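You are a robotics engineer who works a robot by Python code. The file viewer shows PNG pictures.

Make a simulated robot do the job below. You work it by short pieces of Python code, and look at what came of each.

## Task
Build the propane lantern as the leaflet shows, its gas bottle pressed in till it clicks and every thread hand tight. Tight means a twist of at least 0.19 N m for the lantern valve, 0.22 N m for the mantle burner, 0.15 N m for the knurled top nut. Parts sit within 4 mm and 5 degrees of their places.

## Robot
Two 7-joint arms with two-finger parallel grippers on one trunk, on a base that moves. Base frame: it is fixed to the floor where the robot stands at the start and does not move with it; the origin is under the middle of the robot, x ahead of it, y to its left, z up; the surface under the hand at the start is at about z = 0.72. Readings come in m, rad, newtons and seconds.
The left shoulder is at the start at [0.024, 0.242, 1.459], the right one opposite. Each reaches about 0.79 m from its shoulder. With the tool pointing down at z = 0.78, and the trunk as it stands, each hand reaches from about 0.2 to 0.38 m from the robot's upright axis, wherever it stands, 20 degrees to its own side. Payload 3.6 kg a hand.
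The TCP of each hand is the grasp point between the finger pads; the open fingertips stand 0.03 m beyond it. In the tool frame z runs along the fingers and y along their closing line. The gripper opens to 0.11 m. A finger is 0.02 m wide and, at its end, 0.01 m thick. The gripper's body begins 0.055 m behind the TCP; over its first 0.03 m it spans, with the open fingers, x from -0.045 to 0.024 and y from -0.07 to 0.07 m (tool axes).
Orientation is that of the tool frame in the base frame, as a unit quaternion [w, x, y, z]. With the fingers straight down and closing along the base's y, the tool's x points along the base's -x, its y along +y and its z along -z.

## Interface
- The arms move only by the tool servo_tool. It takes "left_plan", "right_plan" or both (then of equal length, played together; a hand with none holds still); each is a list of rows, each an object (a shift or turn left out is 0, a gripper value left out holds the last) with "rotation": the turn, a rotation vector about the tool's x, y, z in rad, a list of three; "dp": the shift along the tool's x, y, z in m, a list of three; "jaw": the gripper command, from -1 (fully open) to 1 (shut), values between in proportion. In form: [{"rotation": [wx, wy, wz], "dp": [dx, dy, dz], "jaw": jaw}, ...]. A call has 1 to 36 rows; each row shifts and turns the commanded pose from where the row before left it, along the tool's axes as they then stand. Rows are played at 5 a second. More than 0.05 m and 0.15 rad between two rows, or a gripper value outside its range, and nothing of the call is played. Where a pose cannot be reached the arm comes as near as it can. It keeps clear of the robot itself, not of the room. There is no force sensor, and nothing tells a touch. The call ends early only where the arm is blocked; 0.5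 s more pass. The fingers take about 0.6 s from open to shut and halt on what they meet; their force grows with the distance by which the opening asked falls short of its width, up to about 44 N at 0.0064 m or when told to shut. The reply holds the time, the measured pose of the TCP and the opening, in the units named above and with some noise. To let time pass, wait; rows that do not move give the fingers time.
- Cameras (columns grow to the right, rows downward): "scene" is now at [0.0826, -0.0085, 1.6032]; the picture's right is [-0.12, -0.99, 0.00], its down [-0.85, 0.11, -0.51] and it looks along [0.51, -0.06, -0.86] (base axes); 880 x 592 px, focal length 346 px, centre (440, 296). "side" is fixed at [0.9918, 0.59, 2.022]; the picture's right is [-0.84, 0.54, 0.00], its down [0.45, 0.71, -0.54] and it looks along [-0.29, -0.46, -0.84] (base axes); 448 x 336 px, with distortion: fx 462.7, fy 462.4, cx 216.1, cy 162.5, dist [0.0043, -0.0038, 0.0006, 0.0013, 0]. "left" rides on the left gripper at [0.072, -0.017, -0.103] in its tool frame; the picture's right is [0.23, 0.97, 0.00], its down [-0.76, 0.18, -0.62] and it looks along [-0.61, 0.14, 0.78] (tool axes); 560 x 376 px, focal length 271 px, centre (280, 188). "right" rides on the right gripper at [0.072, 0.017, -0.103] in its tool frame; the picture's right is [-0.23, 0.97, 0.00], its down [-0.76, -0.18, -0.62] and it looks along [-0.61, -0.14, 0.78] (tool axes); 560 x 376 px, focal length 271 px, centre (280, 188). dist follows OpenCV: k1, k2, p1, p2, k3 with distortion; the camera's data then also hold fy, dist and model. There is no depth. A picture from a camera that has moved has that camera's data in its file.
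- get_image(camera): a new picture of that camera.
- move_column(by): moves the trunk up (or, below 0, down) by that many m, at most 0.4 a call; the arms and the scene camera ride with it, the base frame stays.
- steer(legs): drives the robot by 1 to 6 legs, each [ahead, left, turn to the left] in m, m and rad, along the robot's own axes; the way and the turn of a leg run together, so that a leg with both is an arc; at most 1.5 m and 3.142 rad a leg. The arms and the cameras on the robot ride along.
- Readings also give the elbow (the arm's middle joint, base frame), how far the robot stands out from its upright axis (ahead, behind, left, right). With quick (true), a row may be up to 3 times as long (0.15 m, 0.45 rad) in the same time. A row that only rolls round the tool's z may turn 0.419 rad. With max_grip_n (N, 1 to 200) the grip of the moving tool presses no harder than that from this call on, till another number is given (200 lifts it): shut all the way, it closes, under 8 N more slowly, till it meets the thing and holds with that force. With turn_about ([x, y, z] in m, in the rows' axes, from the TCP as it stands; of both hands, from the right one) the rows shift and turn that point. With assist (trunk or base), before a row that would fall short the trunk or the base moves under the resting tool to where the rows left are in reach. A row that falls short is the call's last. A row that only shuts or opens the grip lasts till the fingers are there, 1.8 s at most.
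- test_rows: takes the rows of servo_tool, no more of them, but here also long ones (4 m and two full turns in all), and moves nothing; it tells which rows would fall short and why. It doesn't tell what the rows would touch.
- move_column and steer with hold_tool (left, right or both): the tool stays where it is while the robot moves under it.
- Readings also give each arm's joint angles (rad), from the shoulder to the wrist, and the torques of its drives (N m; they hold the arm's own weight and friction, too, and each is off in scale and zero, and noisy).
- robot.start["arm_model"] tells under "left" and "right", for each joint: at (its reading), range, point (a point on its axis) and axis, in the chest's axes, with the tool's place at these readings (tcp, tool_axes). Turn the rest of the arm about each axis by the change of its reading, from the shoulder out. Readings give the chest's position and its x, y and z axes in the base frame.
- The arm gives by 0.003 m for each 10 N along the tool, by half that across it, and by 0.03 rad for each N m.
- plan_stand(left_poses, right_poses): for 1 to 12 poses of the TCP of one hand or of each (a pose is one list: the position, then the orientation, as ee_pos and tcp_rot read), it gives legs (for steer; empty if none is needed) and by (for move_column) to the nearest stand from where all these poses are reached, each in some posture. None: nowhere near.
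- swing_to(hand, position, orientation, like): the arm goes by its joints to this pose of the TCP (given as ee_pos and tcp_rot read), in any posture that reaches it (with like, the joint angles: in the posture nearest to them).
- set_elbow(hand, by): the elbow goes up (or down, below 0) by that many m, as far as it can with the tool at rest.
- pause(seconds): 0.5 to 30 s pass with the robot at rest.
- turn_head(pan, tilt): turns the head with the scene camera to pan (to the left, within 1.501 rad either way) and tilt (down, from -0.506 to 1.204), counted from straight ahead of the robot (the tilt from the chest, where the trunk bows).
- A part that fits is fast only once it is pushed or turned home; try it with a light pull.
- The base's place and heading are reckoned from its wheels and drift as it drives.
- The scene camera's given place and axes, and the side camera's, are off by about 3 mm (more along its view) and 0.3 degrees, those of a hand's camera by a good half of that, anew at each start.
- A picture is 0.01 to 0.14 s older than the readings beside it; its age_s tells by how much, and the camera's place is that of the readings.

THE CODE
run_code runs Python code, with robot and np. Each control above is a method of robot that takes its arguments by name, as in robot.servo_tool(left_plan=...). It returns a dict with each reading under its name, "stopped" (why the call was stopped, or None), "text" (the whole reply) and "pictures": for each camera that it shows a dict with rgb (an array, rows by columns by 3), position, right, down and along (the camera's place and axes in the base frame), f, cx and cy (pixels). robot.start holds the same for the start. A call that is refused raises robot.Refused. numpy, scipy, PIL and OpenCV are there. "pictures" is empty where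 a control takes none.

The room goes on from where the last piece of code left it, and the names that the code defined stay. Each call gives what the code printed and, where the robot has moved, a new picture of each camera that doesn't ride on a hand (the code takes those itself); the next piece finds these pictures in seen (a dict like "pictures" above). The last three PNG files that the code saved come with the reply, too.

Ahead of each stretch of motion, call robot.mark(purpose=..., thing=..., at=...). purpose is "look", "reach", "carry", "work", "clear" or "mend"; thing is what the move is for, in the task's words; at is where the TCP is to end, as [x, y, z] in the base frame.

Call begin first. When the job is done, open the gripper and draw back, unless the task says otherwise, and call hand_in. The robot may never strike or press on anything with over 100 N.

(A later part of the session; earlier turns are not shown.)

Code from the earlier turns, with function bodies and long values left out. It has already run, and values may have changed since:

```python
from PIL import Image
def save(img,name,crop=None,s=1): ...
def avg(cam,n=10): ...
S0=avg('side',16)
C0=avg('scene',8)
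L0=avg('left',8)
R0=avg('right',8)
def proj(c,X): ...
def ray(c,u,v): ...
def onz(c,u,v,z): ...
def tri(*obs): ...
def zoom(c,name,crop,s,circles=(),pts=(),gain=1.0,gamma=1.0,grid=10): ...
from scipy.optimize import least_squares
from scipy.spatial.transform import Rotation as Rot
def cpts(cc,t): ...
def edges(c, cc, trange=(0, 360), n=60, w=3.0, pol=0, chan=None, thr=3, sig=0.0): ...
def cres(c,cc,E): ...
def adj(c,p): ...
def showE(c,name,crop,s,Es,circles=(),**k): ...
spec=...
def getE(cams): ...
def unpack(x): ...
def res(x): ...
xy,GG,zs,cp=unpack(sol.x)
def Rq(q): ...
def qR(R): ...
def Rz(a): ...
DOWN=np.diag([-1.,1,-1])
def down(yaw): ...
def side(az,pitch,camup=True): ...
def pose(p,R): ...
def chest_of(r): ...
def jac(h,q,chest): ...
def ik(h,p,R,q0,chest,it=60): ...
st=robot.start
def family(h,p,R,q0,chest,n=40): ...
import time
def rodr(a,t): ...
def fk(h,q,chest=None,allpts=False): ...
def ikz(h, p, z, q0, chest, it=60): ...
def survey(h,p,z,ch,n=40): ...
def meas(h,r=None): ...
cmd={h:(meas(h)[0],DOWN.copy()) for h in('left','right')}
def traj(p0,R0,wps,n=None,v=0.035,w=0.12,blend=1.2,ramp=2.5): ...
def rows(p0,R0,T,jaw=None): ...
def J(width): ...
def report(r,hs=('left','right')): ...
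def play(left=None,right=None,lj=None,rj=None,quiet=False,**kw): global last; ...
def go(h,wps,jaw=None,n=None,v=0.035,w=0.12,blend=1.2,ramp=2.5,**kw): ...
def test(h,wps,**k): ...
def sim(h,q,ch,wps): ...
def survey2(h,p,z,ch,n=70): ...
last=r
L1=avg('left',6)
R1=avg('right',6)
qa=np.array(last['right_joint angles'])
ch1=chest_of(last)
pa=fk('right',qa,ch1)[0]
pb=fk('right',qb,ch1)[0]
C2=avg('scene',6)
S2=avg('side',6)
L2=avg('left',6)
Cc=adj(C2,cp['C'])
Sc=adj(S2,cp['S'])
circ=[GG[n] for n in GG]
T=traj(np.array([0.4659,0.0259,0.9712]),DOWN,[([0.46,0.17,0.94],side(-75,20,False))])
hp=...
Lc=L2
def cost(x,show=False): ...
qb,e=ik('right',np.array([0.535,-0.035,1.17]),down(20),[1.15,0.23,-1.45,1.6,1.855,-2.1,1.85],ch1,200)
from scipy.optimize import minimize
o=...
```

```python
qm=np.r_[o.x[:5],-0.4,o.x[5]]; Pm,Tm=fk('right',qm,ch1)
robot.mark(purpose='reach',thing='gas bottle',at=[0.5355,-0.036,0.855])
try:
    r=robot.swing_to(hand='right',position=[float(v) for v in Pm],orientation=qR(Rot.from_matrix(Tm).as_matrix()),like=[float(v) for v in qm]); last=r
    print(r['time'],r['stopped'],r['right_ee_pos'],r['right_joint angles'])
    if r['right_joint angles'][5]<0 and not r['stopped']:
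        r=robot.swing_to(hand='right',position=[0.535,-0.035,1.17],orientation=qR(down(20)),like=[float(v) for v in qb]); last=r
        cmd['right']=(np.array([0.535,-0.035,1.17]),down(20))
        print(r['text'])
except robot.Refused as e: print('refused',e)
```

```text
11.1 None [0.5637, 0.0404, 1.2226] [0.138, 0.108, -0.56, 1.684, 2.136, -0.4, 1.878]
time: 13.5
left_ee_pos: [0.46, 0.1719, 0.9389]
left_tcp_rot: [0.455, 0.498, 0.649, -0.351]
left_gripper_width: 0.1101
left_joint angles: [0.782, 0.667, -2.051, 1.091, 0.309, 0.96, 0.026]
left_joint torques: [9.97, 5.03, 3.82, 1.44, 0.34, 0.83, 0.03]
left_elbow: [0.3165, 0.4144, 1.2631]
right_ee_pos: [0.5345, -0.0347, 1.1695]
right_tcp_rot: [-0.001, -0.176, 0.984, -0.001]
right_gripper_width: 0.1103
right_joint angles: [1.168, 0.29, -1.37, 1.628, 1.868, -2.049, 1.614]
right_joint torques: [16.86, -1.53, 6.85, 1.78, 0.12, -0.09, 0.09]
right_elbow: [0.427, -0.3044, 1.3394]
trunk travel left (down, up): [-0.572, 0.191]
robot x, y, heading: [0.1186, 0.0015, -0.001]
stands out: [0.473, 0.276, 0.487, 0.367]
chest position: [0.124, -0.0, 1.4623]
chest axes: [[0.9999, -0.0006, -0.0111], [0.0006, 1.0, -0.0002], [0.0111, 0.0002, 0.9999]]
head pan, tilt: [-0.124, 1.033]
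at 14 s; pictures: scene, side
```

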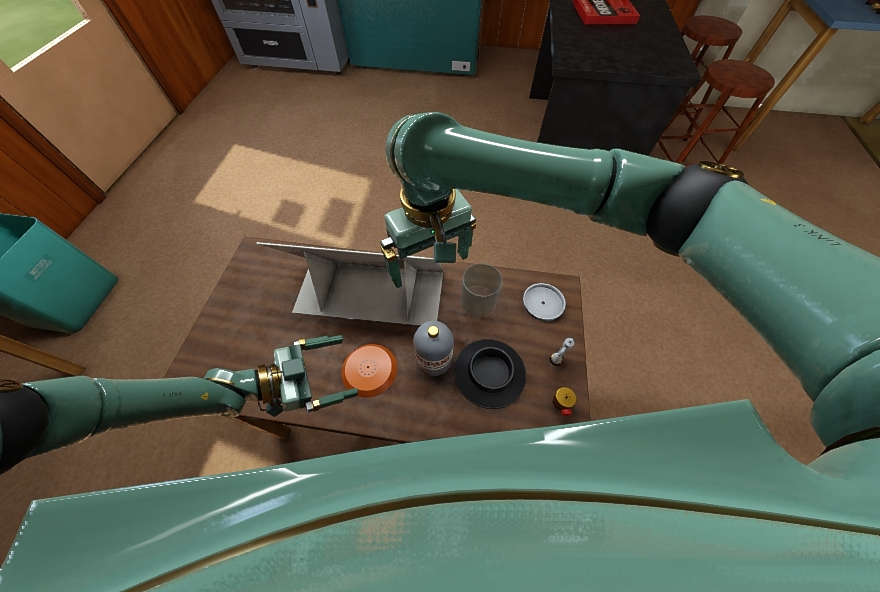

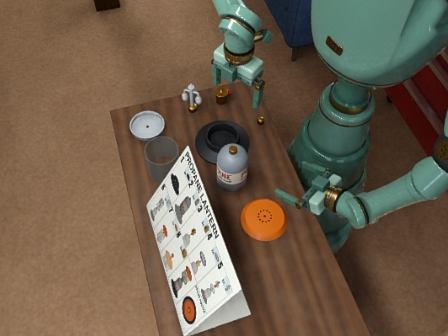

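```python
R3=avg('right',6); C3=avg('scene',6); st3=last
r=robot.move_column(by=-0.2,hold_tool='left'); last=r
print(r['text'])
cmd['right']=(meas('right')[0],down(20))
R4=avg('right',6); C4=avg('scene',6); L4=avg('left',6); st4=last
circ=[GG[n] for n in GG if 'lab' not in n]+[(0.5355,-0.036,0.901,0.012),(0.5355,-0.036,0.8357,0.0486)]
zoom(R3,'c.png',(0,0,560,260),2.5,circ,gamma=0.8,grid=20)
zoom(R4,'a.png',(0,0,560,260),2.5,circ,gamma=0.8,grid=20)
```

```text
time: 17.2
left_ee_pos: [0.4601, 0.172, 0.9392]
left_tcp_rot: [0.455, 0.499, 0.65, -0.35]
left_gripper_width: 0.1101
left_joint angles: [1.333, 1.183, -2.152, 2.021, 0.316, 0.447, 0.309]
left_joint torques: [7.54, 2.6, 5.67, 2.88, 0.34, 0.93, -0.01]
left_elbow: [0.3011, 0.519, 1.1979]
right_ee_pos: [0.5349, -0.0357, 0.9704]
right_tcp_rot: [0.0, -0.175, 0.985, -0.001]
right_gripper_width: 0.1103
right_joint angles: [1.504, 0.323, -1.705, 1.747, 1.909, -1.703, 1.614]
right_joint torques: [16.31, -1.03, 7.42, 1.05, 0.11, -0.02, 0.07]
right_elbow: [0.4732, -0.3101, 1.2078]
trunk travel left (down, up): [-0.372, 0.391]
robot x, y, heading: [0.1186, 0.0015, -0.001]
stands out: [0.473, 0.276, 0.595, 0.371]
chest position: [0.1528, 0.0004, 1.2637]
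chest axes: [[0.9959, -0.0006, -0.0905], [0.0006, 1.0, -0.0001], [0.0905, 0.0, 0.9959]]
head pan, tilt: [-0.124, 1.033]
at 17 s; pictures: scene, side, c.png, a.png
```

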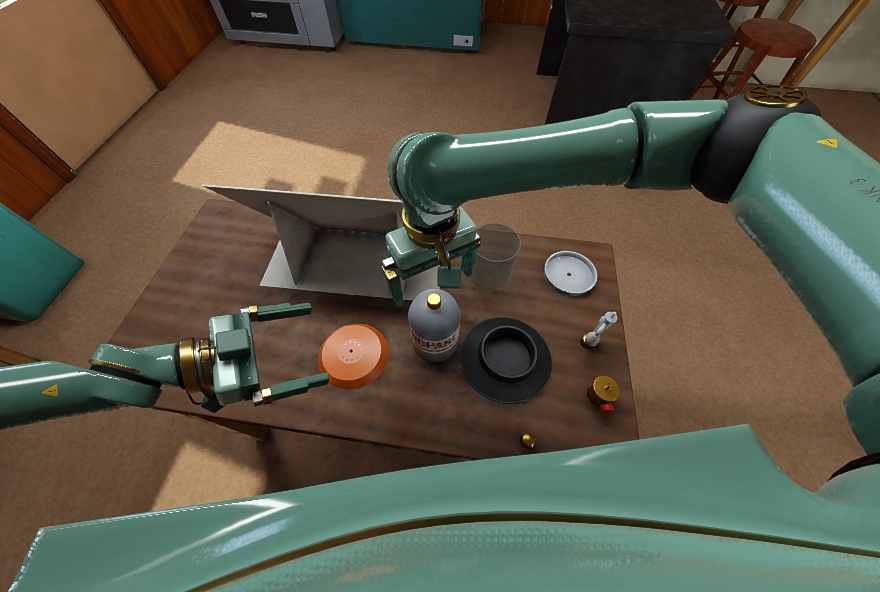

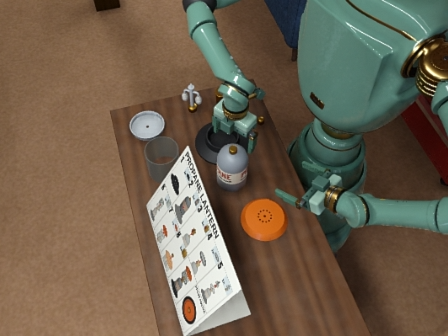

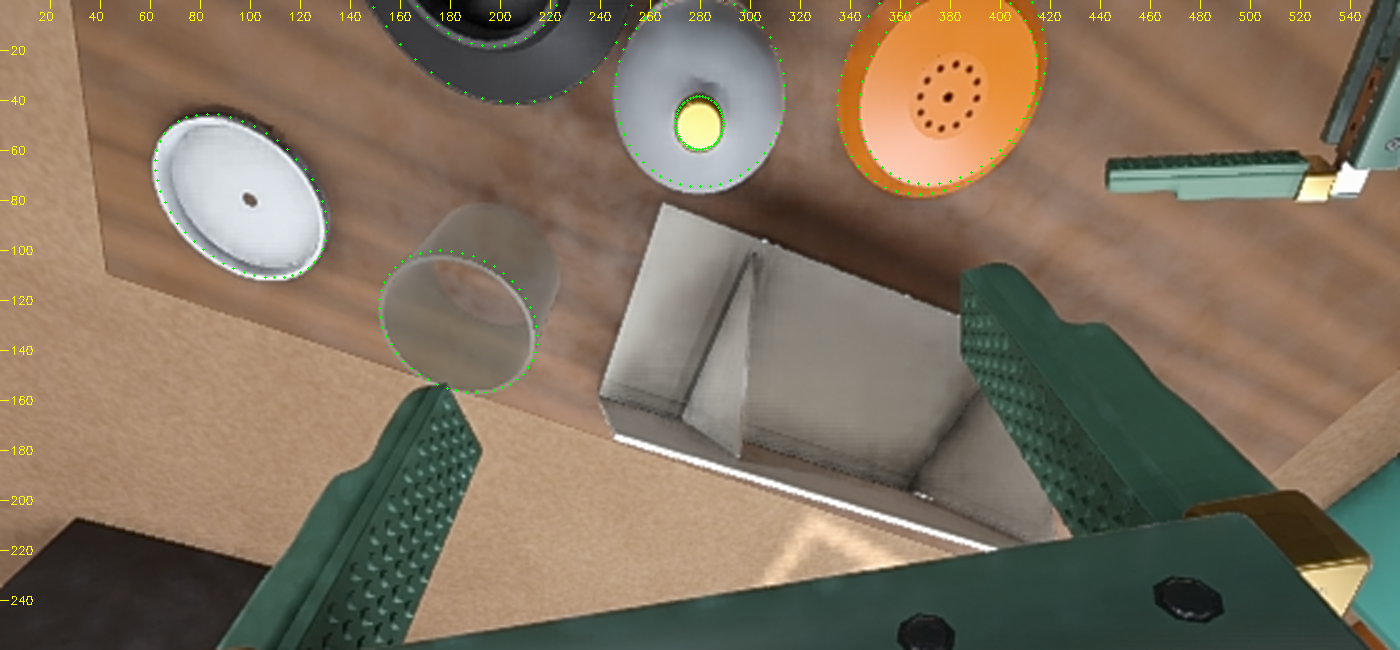

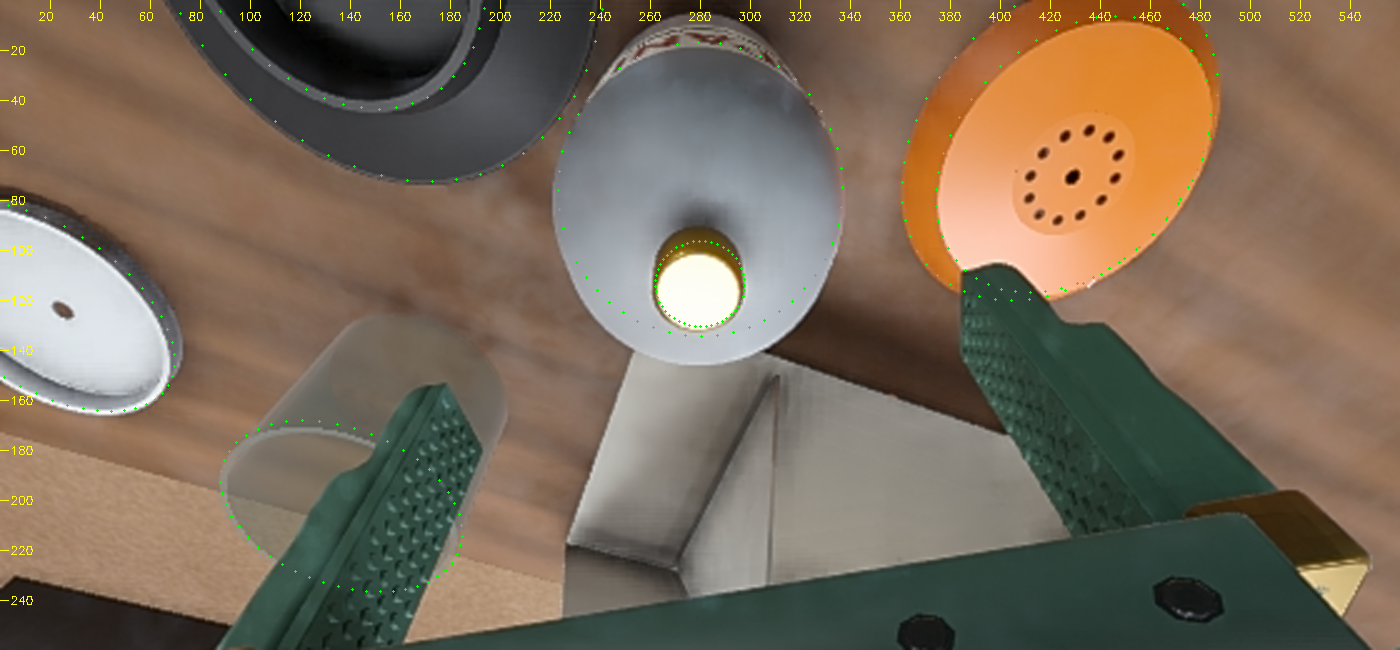

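```python
def cadj(c,m,wp=None):
    # m: mount error in the camera's own axes (3 shift, 3 turn)
    B=np.stack([c['right'],c['down'],c['along']],1); p=np.r_[B@m[:3],B@m[3:]]
    if wp is not None: p=p+wp
    return adj(c,p)
def tocam(c,p): B=np.stack([c['right'],c['down'],c['along']],1); return np.r_[B.T@p[:3],B.T@p[3:]]
MT={'R':tocam(R0,cp['R']),'L':tocam(L0,cp['L']),'C':tocam(C0,cp['C']),'S':tocam(S0,cp['S'])}
def toolcam(c,p,R):
    d=dict(c); d['position']=R.T@(c['position']-p)
    for k in('right','down','along'): d[k]=R.T@c[k]
    return d
for c,s_ in((R0,st),(R3,st3),(R4,st4)):
    t=toolcam(c,*meas('right',s_)); print(t['position'],t['right'],t['down'],t['along'])
Rt=toolcam(R4,*meas('right',st4))
tips=[(x,y,0.03) for x in(-.01,.01) for y in(-.05515,.05515)]
a=zoom(Rt,None,(150,135,220,200),9,pts=tips); b=zoom(Rt,None,(365,90,435,155),9,pts=tips)
Image.fromarray(np.hstack([a,b])).save('a.png')
print(proj(Rt,tips)); print(proj(cadj(Rt,MT['R']),tips))
zoom(cadj(C4,MT['C']),'b.png',(310,210,640,460),4,circ,gamma=0.8)
```

```text
[ 0.0731  0.0175 -0.1035] [-0.2272  0.9739 -0.0016] [-0.7603 -0.1783 -0.6247] [-0.6086 -0.1407  0.7809]
[ 0.0717  0.0163 -0.1039] [-0.2279  0.9737  0.0006] [-0.7625 -0.1781 -0.622 ] [-0.6054 -0.1422  0.783 ]
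[ 0.0719  0.0164 -0.1039] [-0.2279  0.9737 -0.0009] [-0.7626 -0.1792 -0.6216] [-0.6055 -0.1411  0.7833]
[[195.9741 174.923 ]
 [382.289  137.6605]
 [181.2066 146.8064]
 [382.3229 103.0528]]
[[194.0887 177.4687]
 [383.0208 139.8199]
 [178.9256 149.1478]
 [383.072  104.8112]]
at 17 s; pictures: a.png, b.png
```

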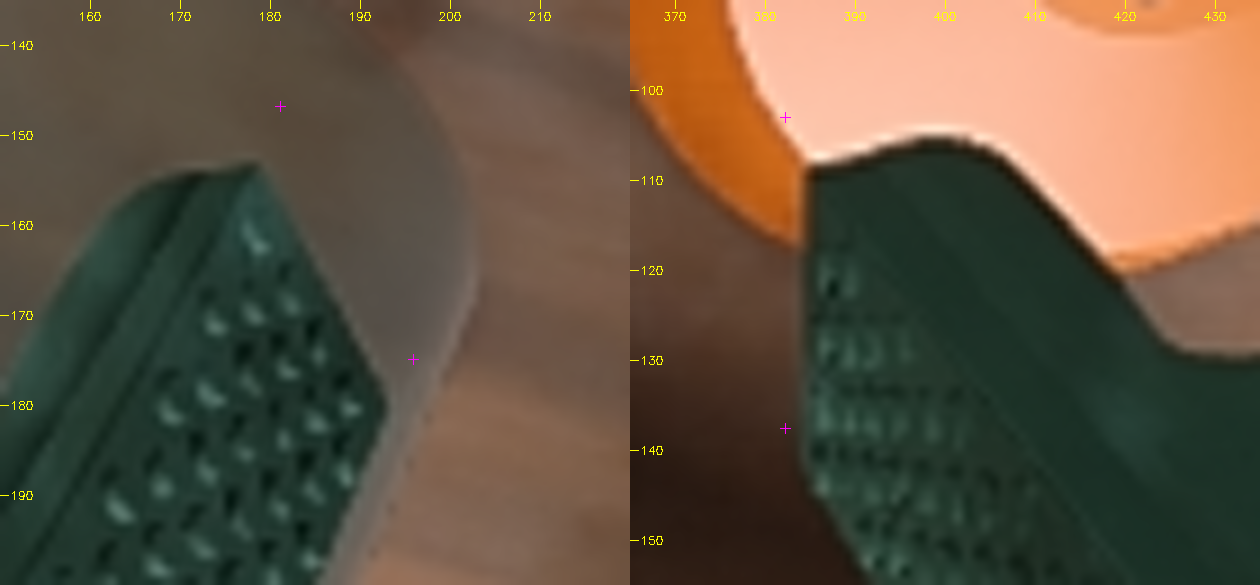

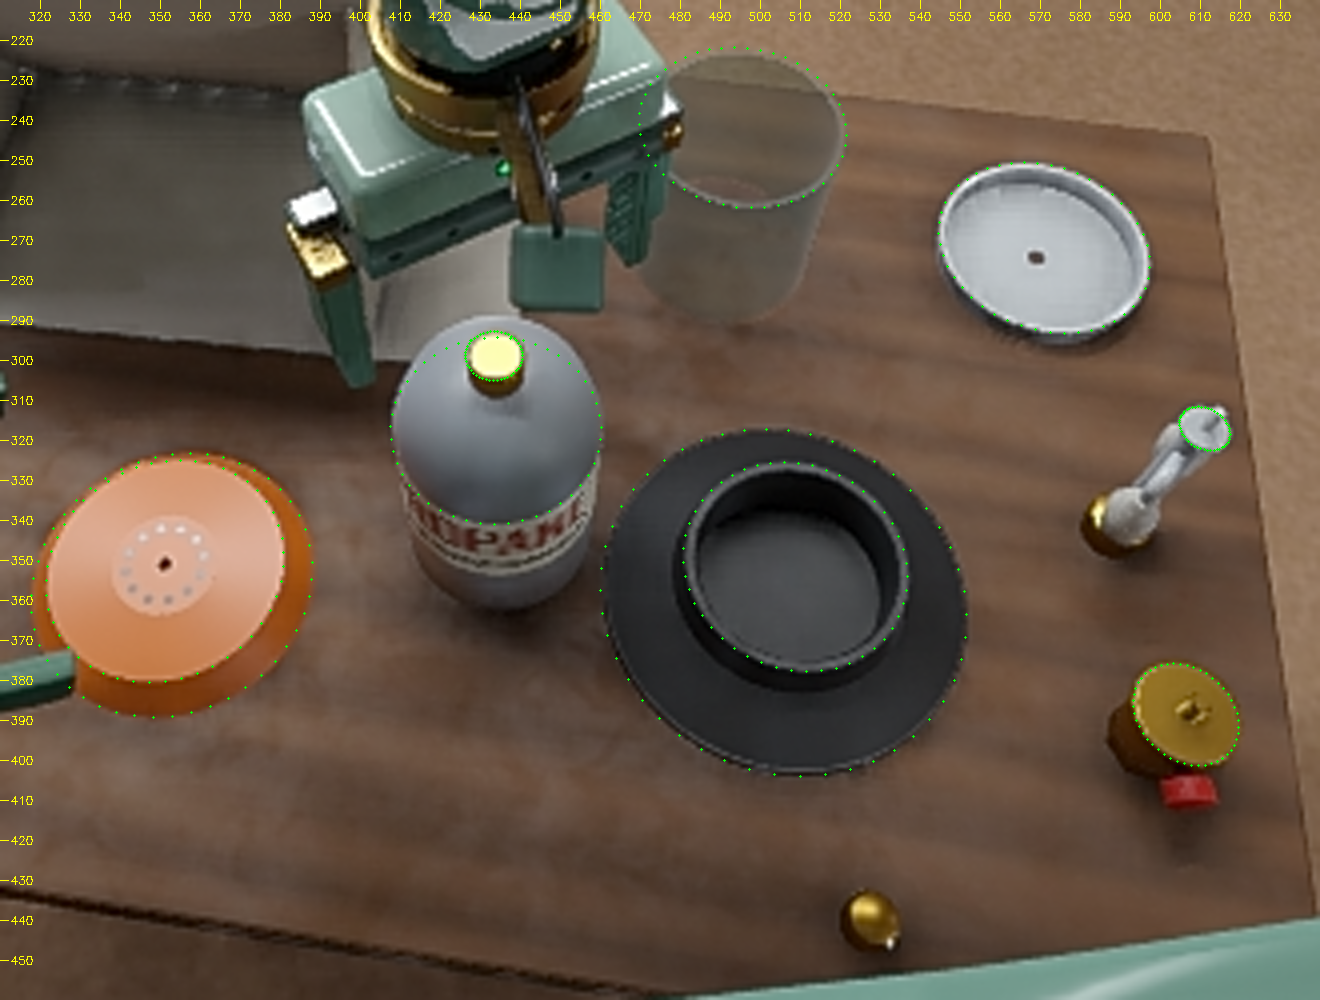

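```python
msamp={'right':[toolcam(c,*meas('right',s_)) for c,s_ in((R0,st),(R3,st3),(R4,st4))],'left':[toolcam(c,*meas('left',s_)) for c,s_ in((L0,st),(L4,st4))]}
def mount(h):
    S=msamp[h]; d={k:S[0][k] for k in('f','cx','cy')}
    nom=np.array([0.072,0.017 if h=='right' else -0.017,-0.103])
    d['position']=(np.sum([s['position'] for s in S],0)+3*nom)/(len(S)+3)
    B=np.mean([np.stack([s['right'],s['down'],s['along']],1) for s in S],0); U,_,Vt=np.linalg.svd(B); B=U@Vt
    d['right'],d['down'],d['along']=B.T; return d
def tcp_from(c,h):
    m=mount(h); Bm=np.stack([m['right'],m['down'],m['along']],1); Bc=np.stack([c['right'],c['down'],c['along']],1)
    R=Rot.from_matrix(Bc@Bm.T).as_matrix(); return c['position']-R@m['position'],R
V={'S0':(S0,'S',0),'C0':(C0,'C',0),'L0':(L0,'L',0),'R0':(R0,'R',0),'R1':(R1,'R',1),'L1':(L1,'L',1),'C3':(C3,'C',1),'R3':(R3,'R',1),'R4':(R4,'R',1),'C4':(C4,'C',1),'S2':(S2,'S',0),'L4':(L4,'L',1)}
G2={k:list(v) for k,v in GG.items()}
G2['fin']=[*GG['frim'][:3],0.0505]; G2['neck']=[0.5365,-0.036,0.903,0.0115]; G2['labn']=[0.5365,-0.036,0.8357,0.0486]; G2['trayin']=[*GG['tray'][:3],0.057]
rb=[1,0,-1]
spec2=[(n,k+'0',tr,pol,ch_,w) for n,k,tr,pol,ch_,w in spec if 'lab' not in n and n!='fout']+[
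('frim','R1',(-75,45),-1,None,2),('frim','L1',(-70,70),-1,None,2),('frim','C3',(0,360),-1,None,1.5),('frim','C4',(0,360),-1,None,1.5),('frim','R4',(-30,70),-1,None,2),
('fin','R0',(90,330),1,None,1.5),('fin','R1',(-75,45),1,None,1.5),('fin','R4',(-30,70),1,None,2),('fin','C4',(-100,100),1,None,1.5),
('tray','R1',(0,360),-1,None,2),('tray','R3',(0,360),-1,None,2),('tray','C3',(0,360),-1,None,1.5),('tray','C4',(0,360),-1,None,1.5),
('glass','R3',(0,360),-1,None,2.5),('glass','C3',(0,360),-1,None,2),('glass','C4',(140,400),-1,None,2),('glass','R1',(150,260),-1,None,2.5),('glass','R4',(160,280),-1,None,4),
('vdisc','C3',(0,360),-1,None,1.5),('vdisc','C4',(0,360),-1,None,1.5),('bdisc','R1',(0,360),-1,None,2.5),
('captop','L1',(0,360),-1,None,3),('captop','R4',(30,320),-1,None,3),('captop','C3',(0,360),-1,None,1.5),('captop','C4',(160,460),-1,None,1.5),
('capbot','L1',(110,260),-1,rb,3),('capbot','C3',(150,300),-1,rb,2),('capbot','C4',(160,310),-1,rb,2),('capbot','R4',(215,310),-1,rb,3),
('neck','R3',(0,360),-1,None,3),('neck','R4',(0,360),-1,None,3),('neck','C3',(0,360),-1,None,1.5),('neck','C4',(0,360),-1,None,1.5),
('labn','C4',(120,240),1,None,2),('labn','R4',(160,240),1,None,2.5),('labn','S2',(-10,120),1,rb,2)]
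EE2=[(n,k,edges(cadj(V[k][0],MT[V[k][1]]),G2[n],tr,40,w,pol,ch_)) for n,k,tr,pol,ch_,w in spec2]
groups={'foot':['frim','fin'],'tray':['tray'],'glass':['glass'],'valve':['vdisc'],'cap':['captop','capbot'],'bottle':['neck','labn'],'burner':['bdisc'],'nut':[]}
def blob(c,u,v,r=4,sign=-1):
    src=c['f32'].mean(2); x0,y0=int(u-r),int(v-r); w=src[y0:y0+2*r+1,x0:x0+2*r+1]*sign
    w=np.clip(w-(np.median(w)+0.35*(w.max()-np.median(w))),0,None); yy,xx=np.mgrid[:w.shape[0],:w.shape[1]]
    return x0+0.5+(w*xx).sum()/w.sum(),y0+0.5+(w*yy).sum()/w.sum()
def bl(k,u,v,r=4): return (k,*blob(V[k][0],u,v,r))
ptobs=[('tray',[bl('R0',266.6,227.6),bl('S0',147.6,126.5),bl('C0',532.4,270),bl('R1',247.8,176.5,5),bl('R3',100,79.7,5),bl('R4',25.3,124,6),bl('C4',569,274.3)],0.723),
('burner',[('R0',235.3,207),('S0',190.8,84),('R1',188.5,105.5)],0.855),('cap',[bl('L0',321.8,193.6),bl('S0',264.8,216.1,3),bl('L1',349.8,125.5),bl('R3',379.2,38.8),bl('R4',429,70.8,5),bl('C4',351.2,351,3)],0.7415),
('valve',[('R0',228.4,81.2)],0.785),('burner',[('S0',191,87.2),('R0',236.6,197.3)],0.84),('nut',[('S0',260.7,120.5),('C0',494.4,387.2),('C4',527.5,440.3)],0.73)]
G2n={'nut':[0.318,-0.179]}
gn=list(groups); vn=list(V); mn=['R','L','C','S']
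tipobs=np.array([[193,180],[384,141.5],[178.7,153],[384.5,108.5]])
def unpack(x):
    i=0; xy={}; GGx={}
    for g in gn: xy[g]=x[i:i+2]; i+=2
    for g in gn:
        for n in groups[g]: GGx[n]=[*xy[g],x[i],x[i+1]]; i+=2
    zs=x[i:i+len(ptobs)]; i+=len(ptobs)
    M={k:x[i+6*j:i+6*j+6] for j,k in enumerate(mn)}; i+=24
    odo=x[i:i+3]; i+=3; tp=x[i:i+2]; i+=2
    W={k:x[i+6*j:i+6*j+6] for j,k in enumerate(vn)}
    return xy,GGx,zs,M,odo,tp,W
def mkcams(M,odo,W):
    out={}
    for k,(c,m,post) in V.items():
        wp=W[k].copy() if m!='S' else np.zeros(6)
        if not post and m!='S': wp=wp+np.r_[odo[0]-odo[2]*c['position'][1],odo[1]+odo[2]*c['position'][0],0,0,0,odo[2]]
        out[k]=cadj(c,M[m],wp)
    return out
mR=mount('right')
def res(x):
    xy,GGx,zs,M,odo,tp,W=unpack(x); cc=mkcams(M,odo,W); r=[]
    for n,k,E in EE2:
        if len(E)>3: r.append(cres(cc[k],GGx[n],E)/0.3*np.sqrt(6/len(E)))
    for (g,ob,_),z in zip(ptobs,zs):
        for k,u,v in ob: r.append((proj(cc[k],[*xy[g],z])[0]-[u,v])/0.3)
    r=np.concatenate(r); r=np.sign(r)*np.sqrt(2*(np.sqrt(1+r*r)-1))
    pr=[M[k]/np.array([0.003]*3+[0.005]*3)/(0.6 if k in 'LR' else 1.3) for k in mn]+[odo/[0.002,0.002,0.003],(tp-[0.0097,0.0295])/[0.001,0.001]]+[W[k]/np.array([0.0003]*3+[0.0007]*3) for k in vn]
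    tips=[(a*tp[0],y,tp[1]) for a in(-1,1) for y in(-.0551,.0551)]
    pr.append(((proj(cadj(mR,M['R']),tips)-tipobs)/0.6).ravel())
    return np.concatenate([r]+pr)
x0=np.concatenate([(G2[groups[g][0]][:2] if groups[g] else G2n[g]) for g in gn]+[G2[n][2:] for g in gn for n in groups[g]]+[[p[2] for p in ptobs]]+[MT[k] for k in mn]+[np.zeros(3),[0.0097,0.0295],np.zeros(6*len(vn))])
t0=time.time(); sol=least_squares(res,x0,x_scale=0.001,max_nfev=12); print(time.time()-t0,sol.cost)
xy,GB,zs,M,odo,tp,W=unpack(sol.x)
for n in GB: print(n,np.array(GB[n]))
print(xy['nut'],zs); print(M,odo,tp)
cc=mkcams(M,odo,W)
print([(n,k,len(E),round(float(np.median(abs(cres(cc[k],GB[n],E)))),2)) for n,k,E in EE2 if len(E)>3 and np.median(abs(cres(cc[k],GB[n],E)))>0.25])
print(proj(cadj(mR,M['R']),[(a*tp[0],y,tp[1]) for a in(-1,1) for y in(-.0551,.0551)])-tipobs)
print(tcp_from(R4,'right'))
```

```text
37.45259761810303 113.90143367995043
frim [ 0.4799 -0.1782  0.7602  0.0552]
fin [ 0.4799 -0.1782  0.7597  0.0509]
tray [ 0.6662 -0.3765  0.7338  0.0611]
glass [ 0.7011 -0.1891  0.8303  0.0545]
vdisc [ 0.3813 -0.3383  0.7668  0.0237]
captop [0.5283 0.1367 0.7377 0.0603]
capbot [0.5283 0.1367 0.72   0.0728]
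neck [ 0.5359 -0.0363  0.8996  0.0107]
labn [ 0.5359 -0.0363  0.834   0.0486]
bdisc [ 0.4915 -0.3603  0.8371  0.0112]
[ 0.3172 -0.1794] [0.7207 0.8532 0.7405 0.7829 0.8368 0.7292]
{'R': array([ 0.0001, -0.0026,  0.003 ,  0.0009, -0.0009,  0.0028]), 'L': array([ 0.0004,  0.0015, -0.002 ,  0.0028,  0.0009,  0.0034]), 'C': array([-0.0019, -0.0031, -0.002 ,  0.0013,  0.0053,  0.0042]), 'S': array([-0.0013, -0.    , -0.0011, -0.0031, -0.0001, -0.0008])} [-0.     -0.0002 -0.0005] [0.0094 0.0293]
[('frim', 'S0', 28, 0.25)]
[[ 0.1192 -0.1582]
 [ 0.1346  0.1112]
 [-0.1418  0.1029]
 [-0.2647 -0.0409]]
(array([ 0.5351, -0.0361,  0.9708]), array([[-0.9389, -0.3442, -0.0011],
       [-0.3442,  0.9389, -0.0019],
       [ 0.0017, -0.0014, -1.    ]]))
at 17 s; pictures: none, as the robot has not moved
```

```python
MT=dict(M)
def cam(name,n=5):
    c=avg(name,n); d=cadj(c,MT[name[0].upper() if name!='scene' else 'C'])
    if name in('left','right'):
        msamp[name].append(toolcam(c,*meas(name))); d['tcp']=tcp_from(c,name)
    return d
robot.mark(purpose='reach',thing='gas bottle',at=[0.5359,-0.0363,0.852])
go('right',[([0.5359,-0.0363,0.93],down(20)),([0.5359,-0.0363,0.852],down(20),0.025)])
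c=cam('right'); print(c['tcp'])
zoom(c,'a.png',(0,0,560,260),2.5,[GB['neck'],GB['labn'],GB['frim']],gamma=0.8,grid=20)
```

```text
t 18.9 stopped None
  right [ 0.5372 -0.0359  0.8523] err mm [1.3 0.4 0.3] rot deg [-0.02  0.11  0.15] w 0.1103
    q [1.257, 0.267, -1.758, 1.531, 1.623, -1.525, 1.452] tq [15.38, -1.24, 6.82, 1.64, -0.02, 0.06, 0.02] el [0.4533, -0.296, 1.1281]
(array([ 0.5369, -0.0359,  0.8502]), array([[-0.9384, -0.3454, -0.0038],
       [-0.3454,  0.9384, -0.0026],
       [ 0.0044, -0.0012, -1.    ]]))
at 19 s; pictures: scene, side, a.png
```

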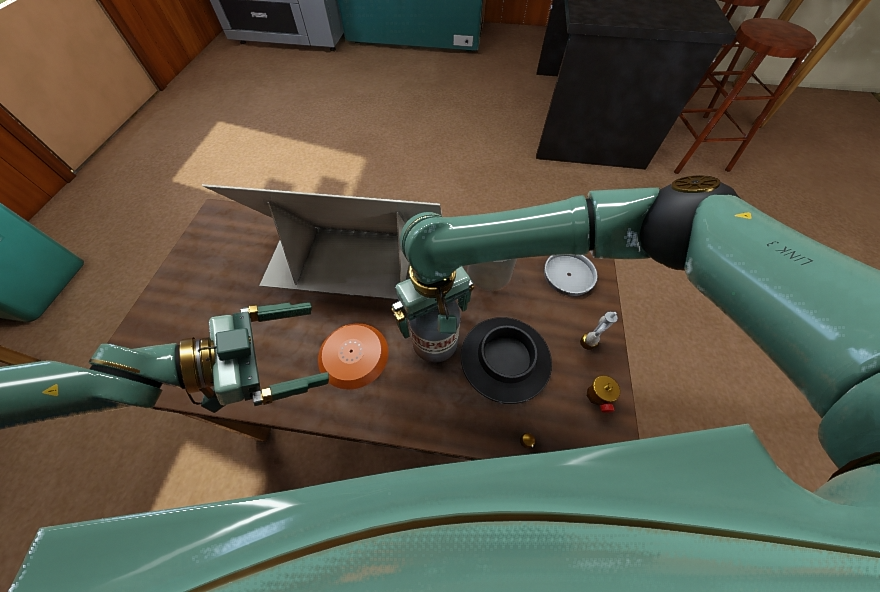

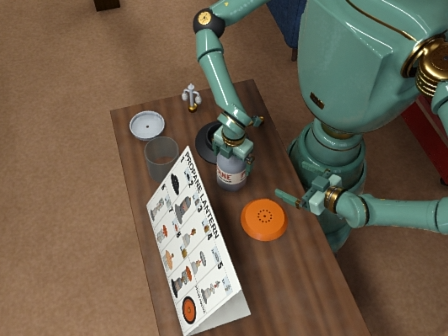

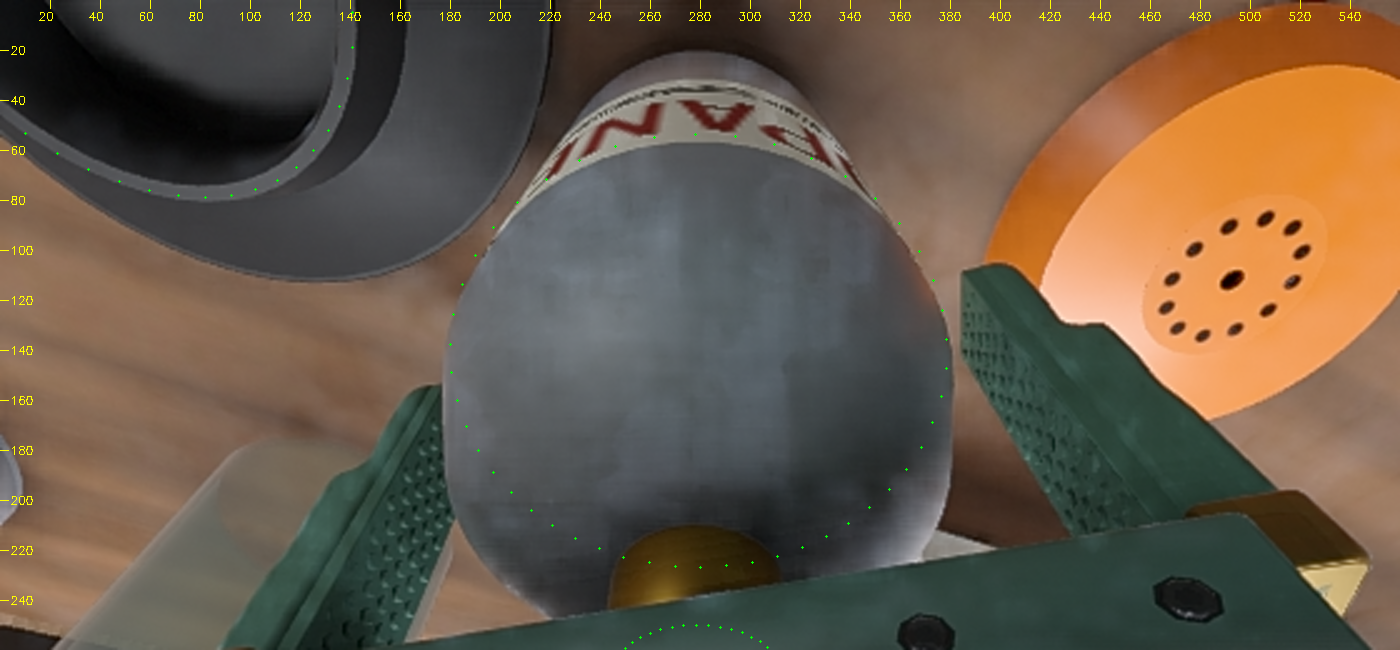

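```python
def hold(h,n=1): return [(cmd[h][0].copy(),cmd[h][1].copy())]*n
cpre=c
r=play(right=hold('right'),rj=1)
cg=cam('right'); print(cg['tcp'])
robot.mark(purpose='carry',thing='gas bottle',at=[0.4799,-0.1782,0.858])
go('right',[([0.5359,-0.0363,0.925],down(20),0.025),([0.4799,-0.1782,0.925],down(20)),([0.4799,-0.1782,0.906],down(20),0.015)],blend=0.9)
c=cam('right'); print(c['tcp']); cs=cam('scene'); cl=cam('left')
p,R=c['tcp']; bot=[(p[0],p[1],p[2]-0.852+z,0.0486) for z in(0.722,0.7745,0.834)]
zoom(c,'a.png',(130,0,430,260),4,[GB['frim'],GB['fin']]+bot,gamma=0.8,grid=20)
zoom(cs,'b.png',(440,290,580,420),8,[GB['frim'],GB['fin']]+bot,gamma=0.6)
```

```text
t 19.9 stopped None
  right [ 0.5369 -0.0361  0.8522] err mm [1.  0.2 0.2] rot deg [-0.02  0.11  0.15] w 0.0952
    q [1.255, 0.267, -1.756, 1.532, 1.623, -1.524, 1.452] tq [16.0, -1.05, 6.16, 1.44, -0.38, -0.1, 0.07] el [0.4532, -0.2966, 1.1331]
(array([ 0.5366, -0.0361,  0.8504]), array([[-0.9387, -0.3448, -0.0033],
       [-0.3448,  0.9387, -0.002 ],
       [ 0.0038, -0.0008, -1.    ]]))
t 22.8 stopped None
  right [ 0.4814 -0.1781  0.9056] err mm [ 1.5  0.1 -0.4] rot deg [-0.04  0.23  0.15] w 0.0952
    q [1.347, 0.784, -1.782, 2.072, 1.621, -1.566, 1.475] tq [15.58, 0.31, 8.73, 2.4, -0.01, 0.05, 0.04] el [0.3975, -0.4445, 1.1754]
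(array([ 0.4805, -0.1789,  0.9063]), array([[-0.939 , -0.3438, -0.0032],
       [-0.3438,  0.939 , -0.0013],
       [ 0.0034, -0.0002, -1.    ]]))
at 23 s; pictures: scene, side, a.png, b.png
```

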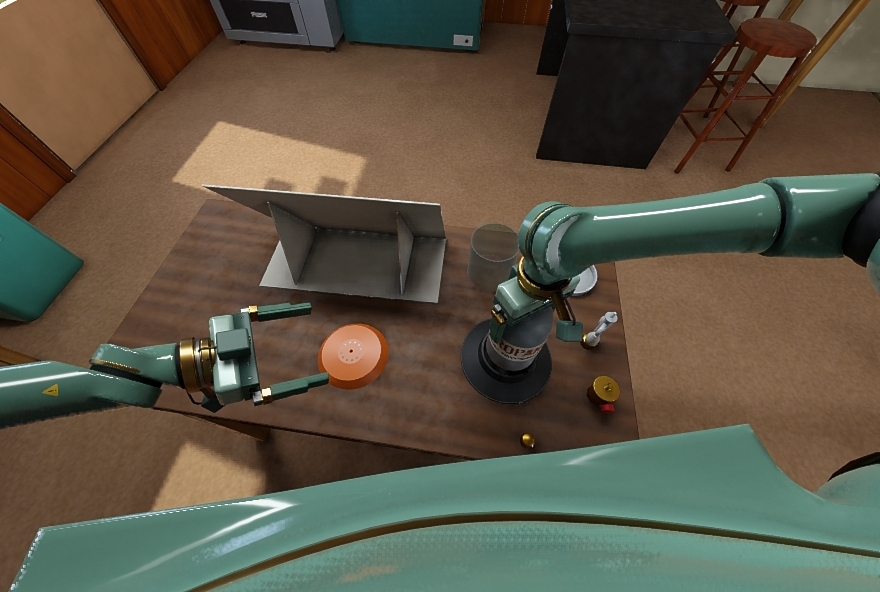

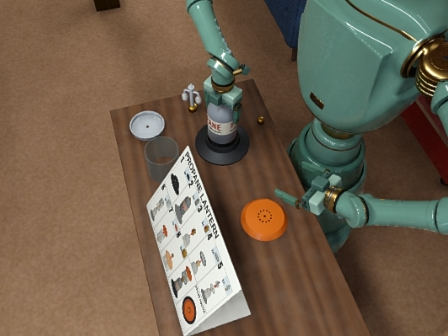

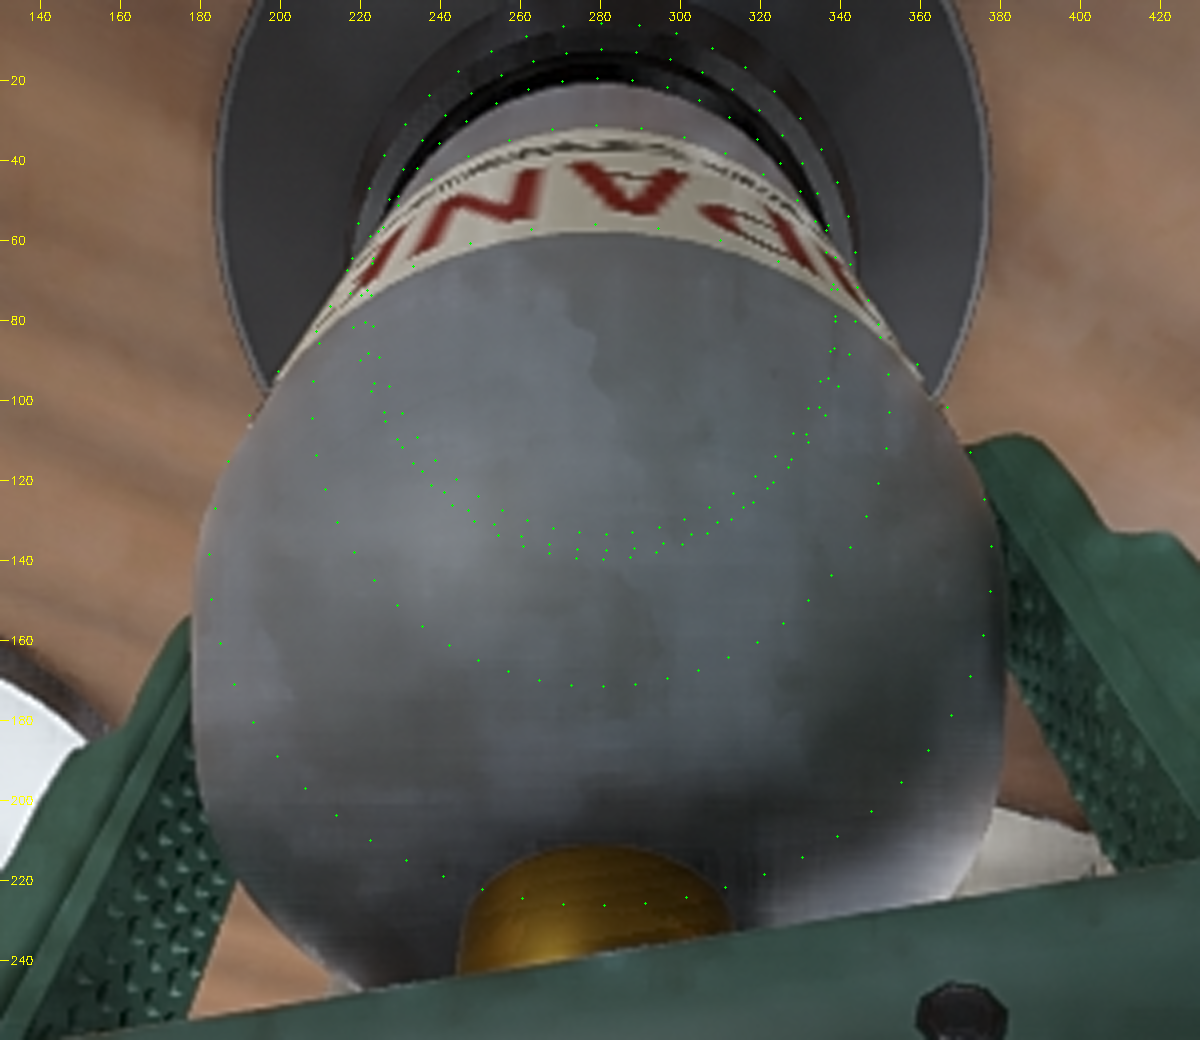

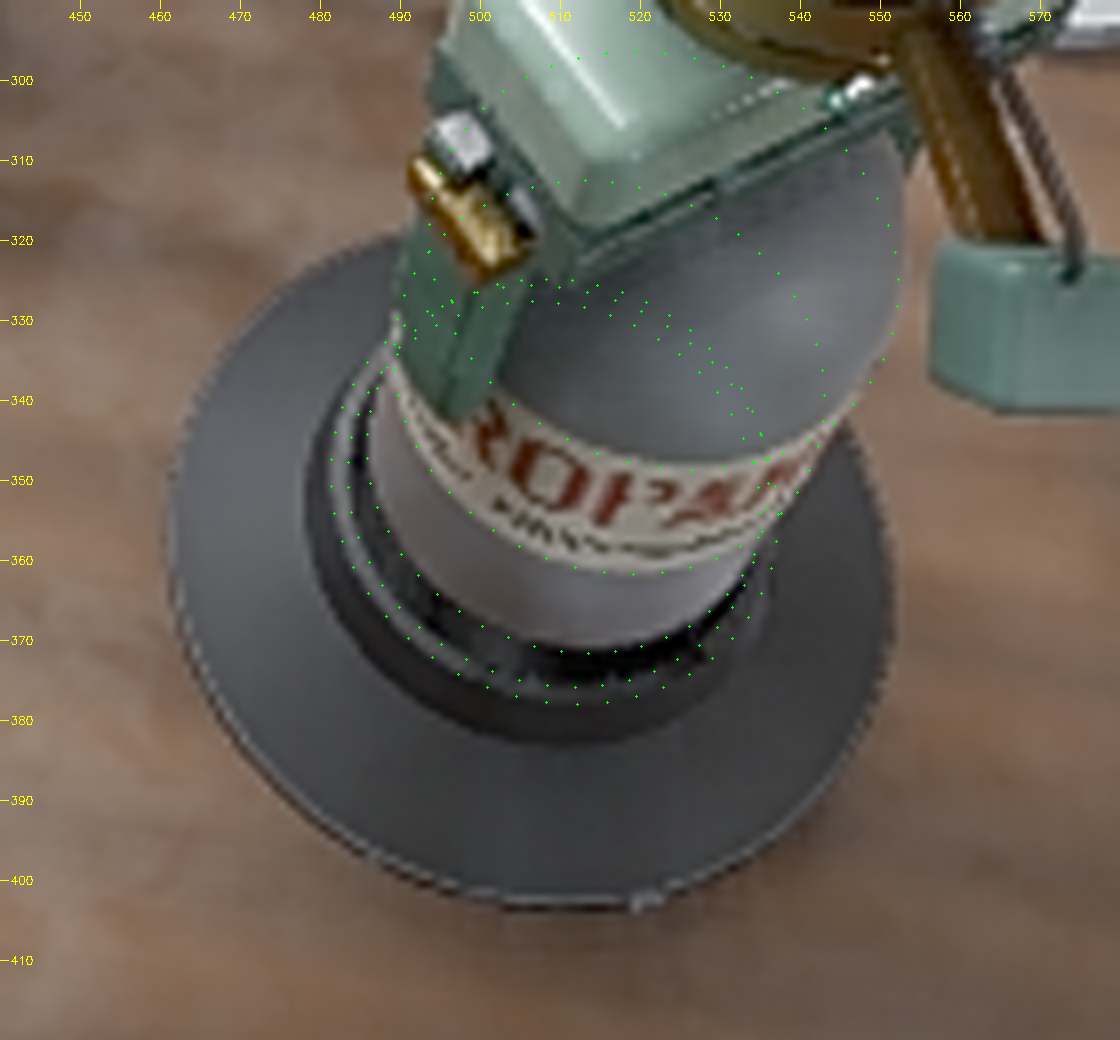

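```python
def fitc(obs,cc0,free=(0,1,2,3)):
    # obs: list of (cam, edge points); fit the chosen circle parameters
    cc0=np.array(cc0,float); free=list(free)
    def f(x):
        c_=cc0.copy(); c_[free]=x; return np.concatenate([cres(c,c_,E) for c,E in obs if len(E)])
    s=least_squares(f,cc0[free],x_scale=0.001,loss='soft_l1',f_scale=0.3); c_=cc0.copy(); c_[free]=s.x
    return c_,round(float(np.median(abs(s.fun))),2),len(s.fun)
fl=[0.4799,-0.1782,0.727,0.0505]
for k,tr in(('R0',(30,90)),('L0',(-100,-40)),('C4',(-70,50)),('R1',(-50,60))):
    E=edges(cc[k],fl,tr,30,4,-1); print(k,fitc([(cc[k],E)],fl,[2]))
def wrench(h,r,r0):
    ch=chest_of(r); Jm=jac(h,np.array(r[h+'_joint angles']),ch)
    dt=np.array(r[h+'_joint torques'])-np.array(r0[h+'_joint torques'])
    sg=np.array([0.5,0.5,0.4,0.4,0.15,0.15,0.05]); A=Jm.T/sg[:,None]
    w=np.linalg.solve(A.T@A+np.diag([1/50**2]*3+[1/0.5**2]*3),A.T@(dt/sg)); return -w  # force on the tool from outside
go('right',[([0.4795,-0.1780,0.870],down(20),0.012)])
base=last; c=cam('right'); print(c['tcp'])
```

```text
R0 (array([ 0.4799, -0.1782,  0.7226,  0.0505]), 1.54, 12)
L0 (array([ 0.4799, -0.1782,  0.7218,  0.0505]), 0.12, 30)
C4 (array([ 0.4799, -0.1782,  0.7098,  0.0505]), 1.06, 21)
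R1 (array([ 0.4799, -0.1782,  0.7183,  0.0505]), 0.16, 7)
t 24.8 stopped None
  right [ 0.4792 -0.177   0.8696] err mm [-0.3  1.  -0.4] rot deg [-0.02  0.11  0.15] w 0.0952
    q [1.265, 0.757, -1.794, 2.0, 1.522, -1.503, 1.438] tq [15.12, 1.24, 8.32, 3.41, 0.03, -0.08, 0.07] el [0.3977, -0.436, 1.1576]
(array([ 0.4794, -0.1772,  0.8712]), array([[-0.9389, -0.3442, -0.0021],
       [-0.3442,  0.9389, -0.    ],
       [ 0.002 ,  0.0007, -1.    ]]))
at 25 s; pictures: scene, side
```

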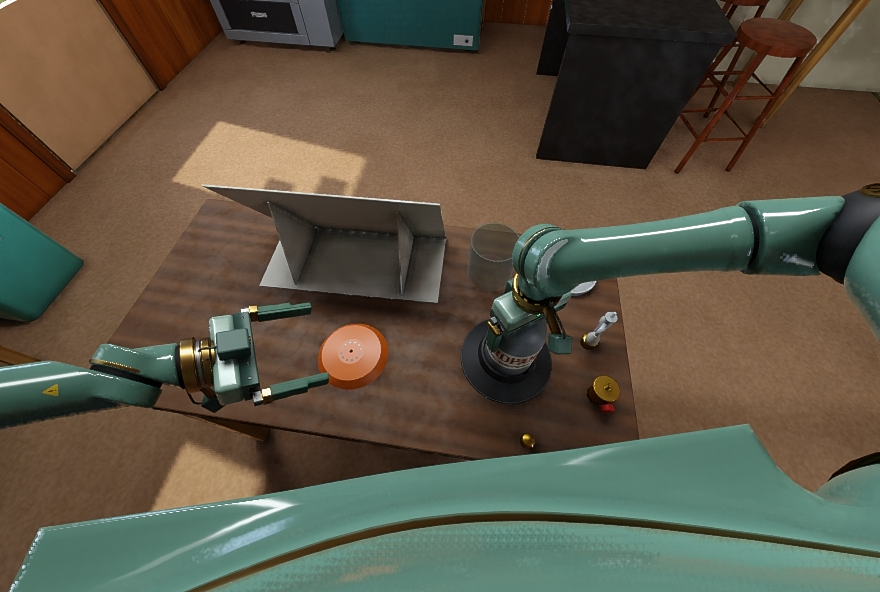

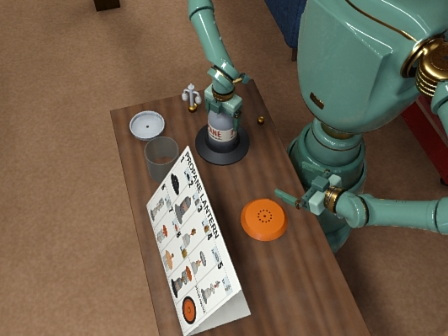

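```python
robot.mark(purpose='work',thing='gas bottle (press in till it clicks)',at=[0.4795,-0.178,0.8535])
def state(h='right',b=None,n=1):
    c=cam(h,n); p,R=c['tcp']; b=b or base
    print('  tcp(cam)',p,'cmd',cmd[h][0],'d mm',np.round((p-cmd[h][0])*1e3,1),'F',np.round(wrench(h,last,b),2)); return c
go('right',[([0.4795,-0.1780,0.849],down(20),0.006)])
c=state()
```

```text
t 26.4 stopped None
  right [ 0.4788 -0.1776  0.8573] err mm [-0.7  0.4  8.3] rot deg [-0.02  0.11  0.28] w 0.0952
    q [1.234, 0.744, -1.796, 1.963, 1.489, -1.477, 1.417] tq [9.33, 1.25, 4.02, 1.54, -0.14, 0.24, 0.13] el [0.3944, -0.4311, 1.1499]
  tcp(cam) [ 0.479  -0.1775  0.8567] cmd [ 0.4795 -0.178   0.849 ] d mm [-0.5  0.5  7.7] F [ 0.27 -1.37 18.97 -0.11  0.29  0.06]
at 26 s; pictures: scene, side
```

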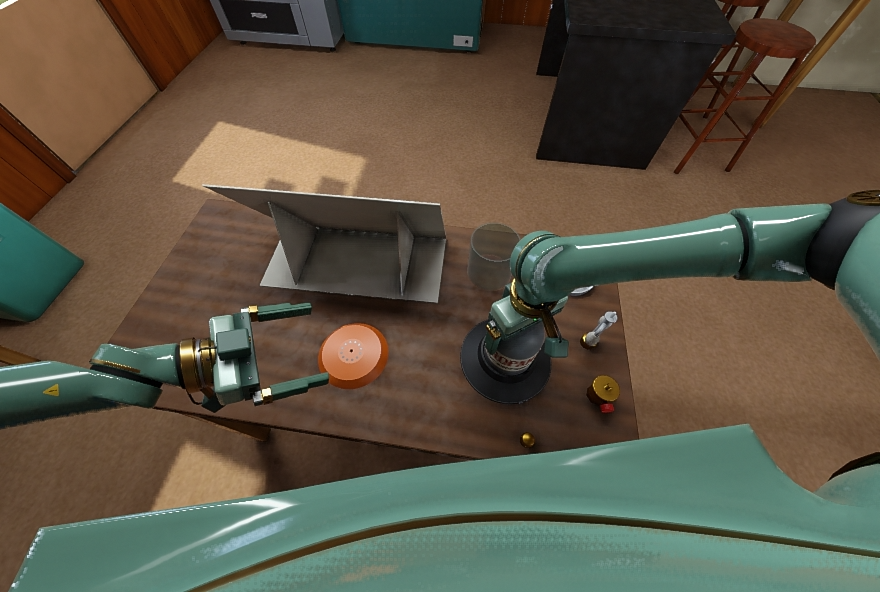

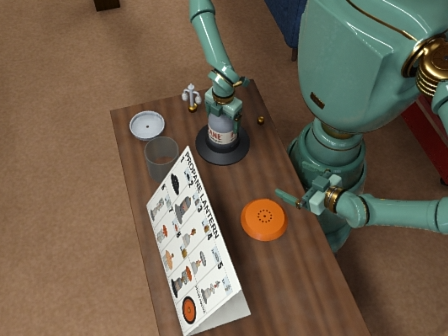

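```python
go('right',[([0.4795,-0.1780,0.843],down(20),0.004)])
c=state()
```

```text
t 27.4 stopped None
  right [ 0.4788 -0.1775  0.8573] err mm [-0.7  0.5 14.3] rot deg [-0.02  0.11  0.28] w 0.0952
    q [1.234, 0.74, -1.794, 1.958, 1.492, -1.477, 1.414] tq [4.16, -0.56, 0.68, -0.05, -0.52, 1.07, 0.14] el [0.3945, -0.4297, 1.15]
  tcp(cam) [ 0.4791 -0.1774  0.8567] cmd [ 0.4795 -0.178   0.843 ] d mm [-0.4  0.6 13.7] F [-1.7  -6.98 38.88 -0.12  0.54  0.07]
at 27 s; pictures: scene, side
```

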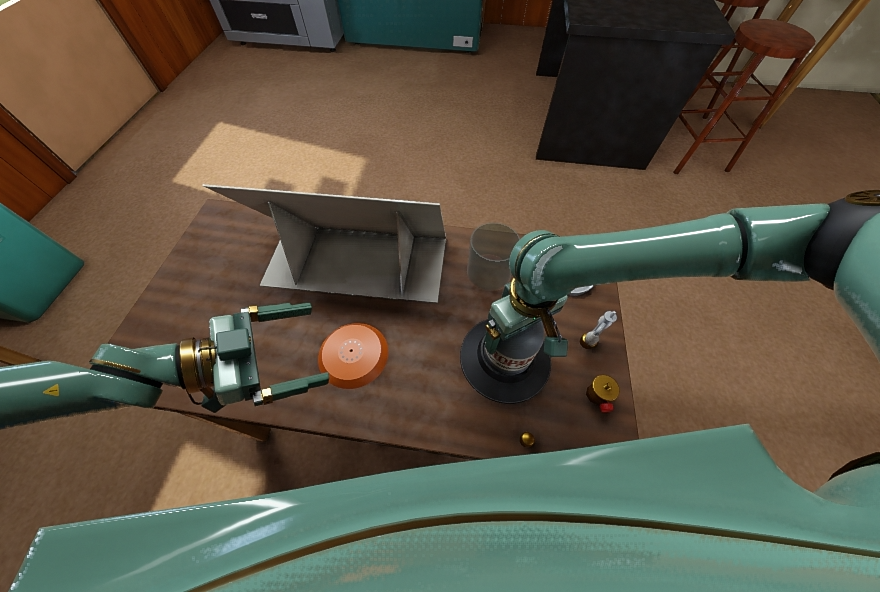

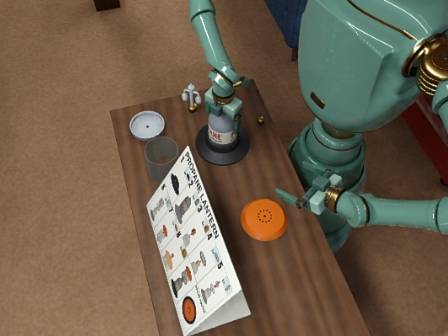

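```python
cA=cam('right'); sA=cam('scene')
go('right',[([0.4792,-0.1776,0.8645],down(20),0.008)])
cB=state(n=5); sB=cam('scene')
fo=[0.4795,-0.178,0.7215,0.0944]
for nm,cr,cs_ in(('pressed',cA,sA),('pulled',cB,sB)):
    E=edges(cs_,[0.4795,-0.178,0.7235,0.0944],(60,300),50,4,1,rb); print(nm,'scene foot',fitc([(cs_,E)],fo,[2]))
a=zoom(cA,None,(170,0,390,110),5,gamma=0.6,grid=20); b=zoom(cB,None,(170,0,390,110),5,gamma=0.6,grid=20)
Image.fromarray(np.vstack([a,b])).save('a.png')
a=zoom(sA,None,(450,300,570,420),5,[fo],gamma=0.6); b=zoom(sB,None,(450,300,570,420),5,[fo],gamma=0.6)
Image.fromarray(np.hstack([a,b])).save('b.png')
```

```text
t 29.0 stopped None
  right [ 0.4784 -0.1766  0.8644] err mm [-0.8  1.  -0.1] rot deg [-0.04  0.23  0.28] w 0.0952
    q [1.25, 0.75, -1.794, 1.99, 1.506, -1.496, 1.435] tq [16.68, 1.18, 9.48, 3.25, 0.06, 0.05, 0.0] el [0.3985, -0.4369, 1.1515]
  tcp(cam) [ 0.4783 -0.1764  0.8634] cmd [ 0.4792 -0.1776  0.8645] d mm [-0.9  1.2 -1.1] F [-2.2   0.03 -2.95 -0.17 -0.38 -0.06]
pressed scene foot (array([ 0.4795, -0.178 ,  0.7193,  0.0944]), 0.17, 44)
pulled scene foot (array([ 0.4795, -0.178 ,  0.7231,  0.0944]), 0.17, 44)
at 29 s; pictures: scene, side, a.png, b.png
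```

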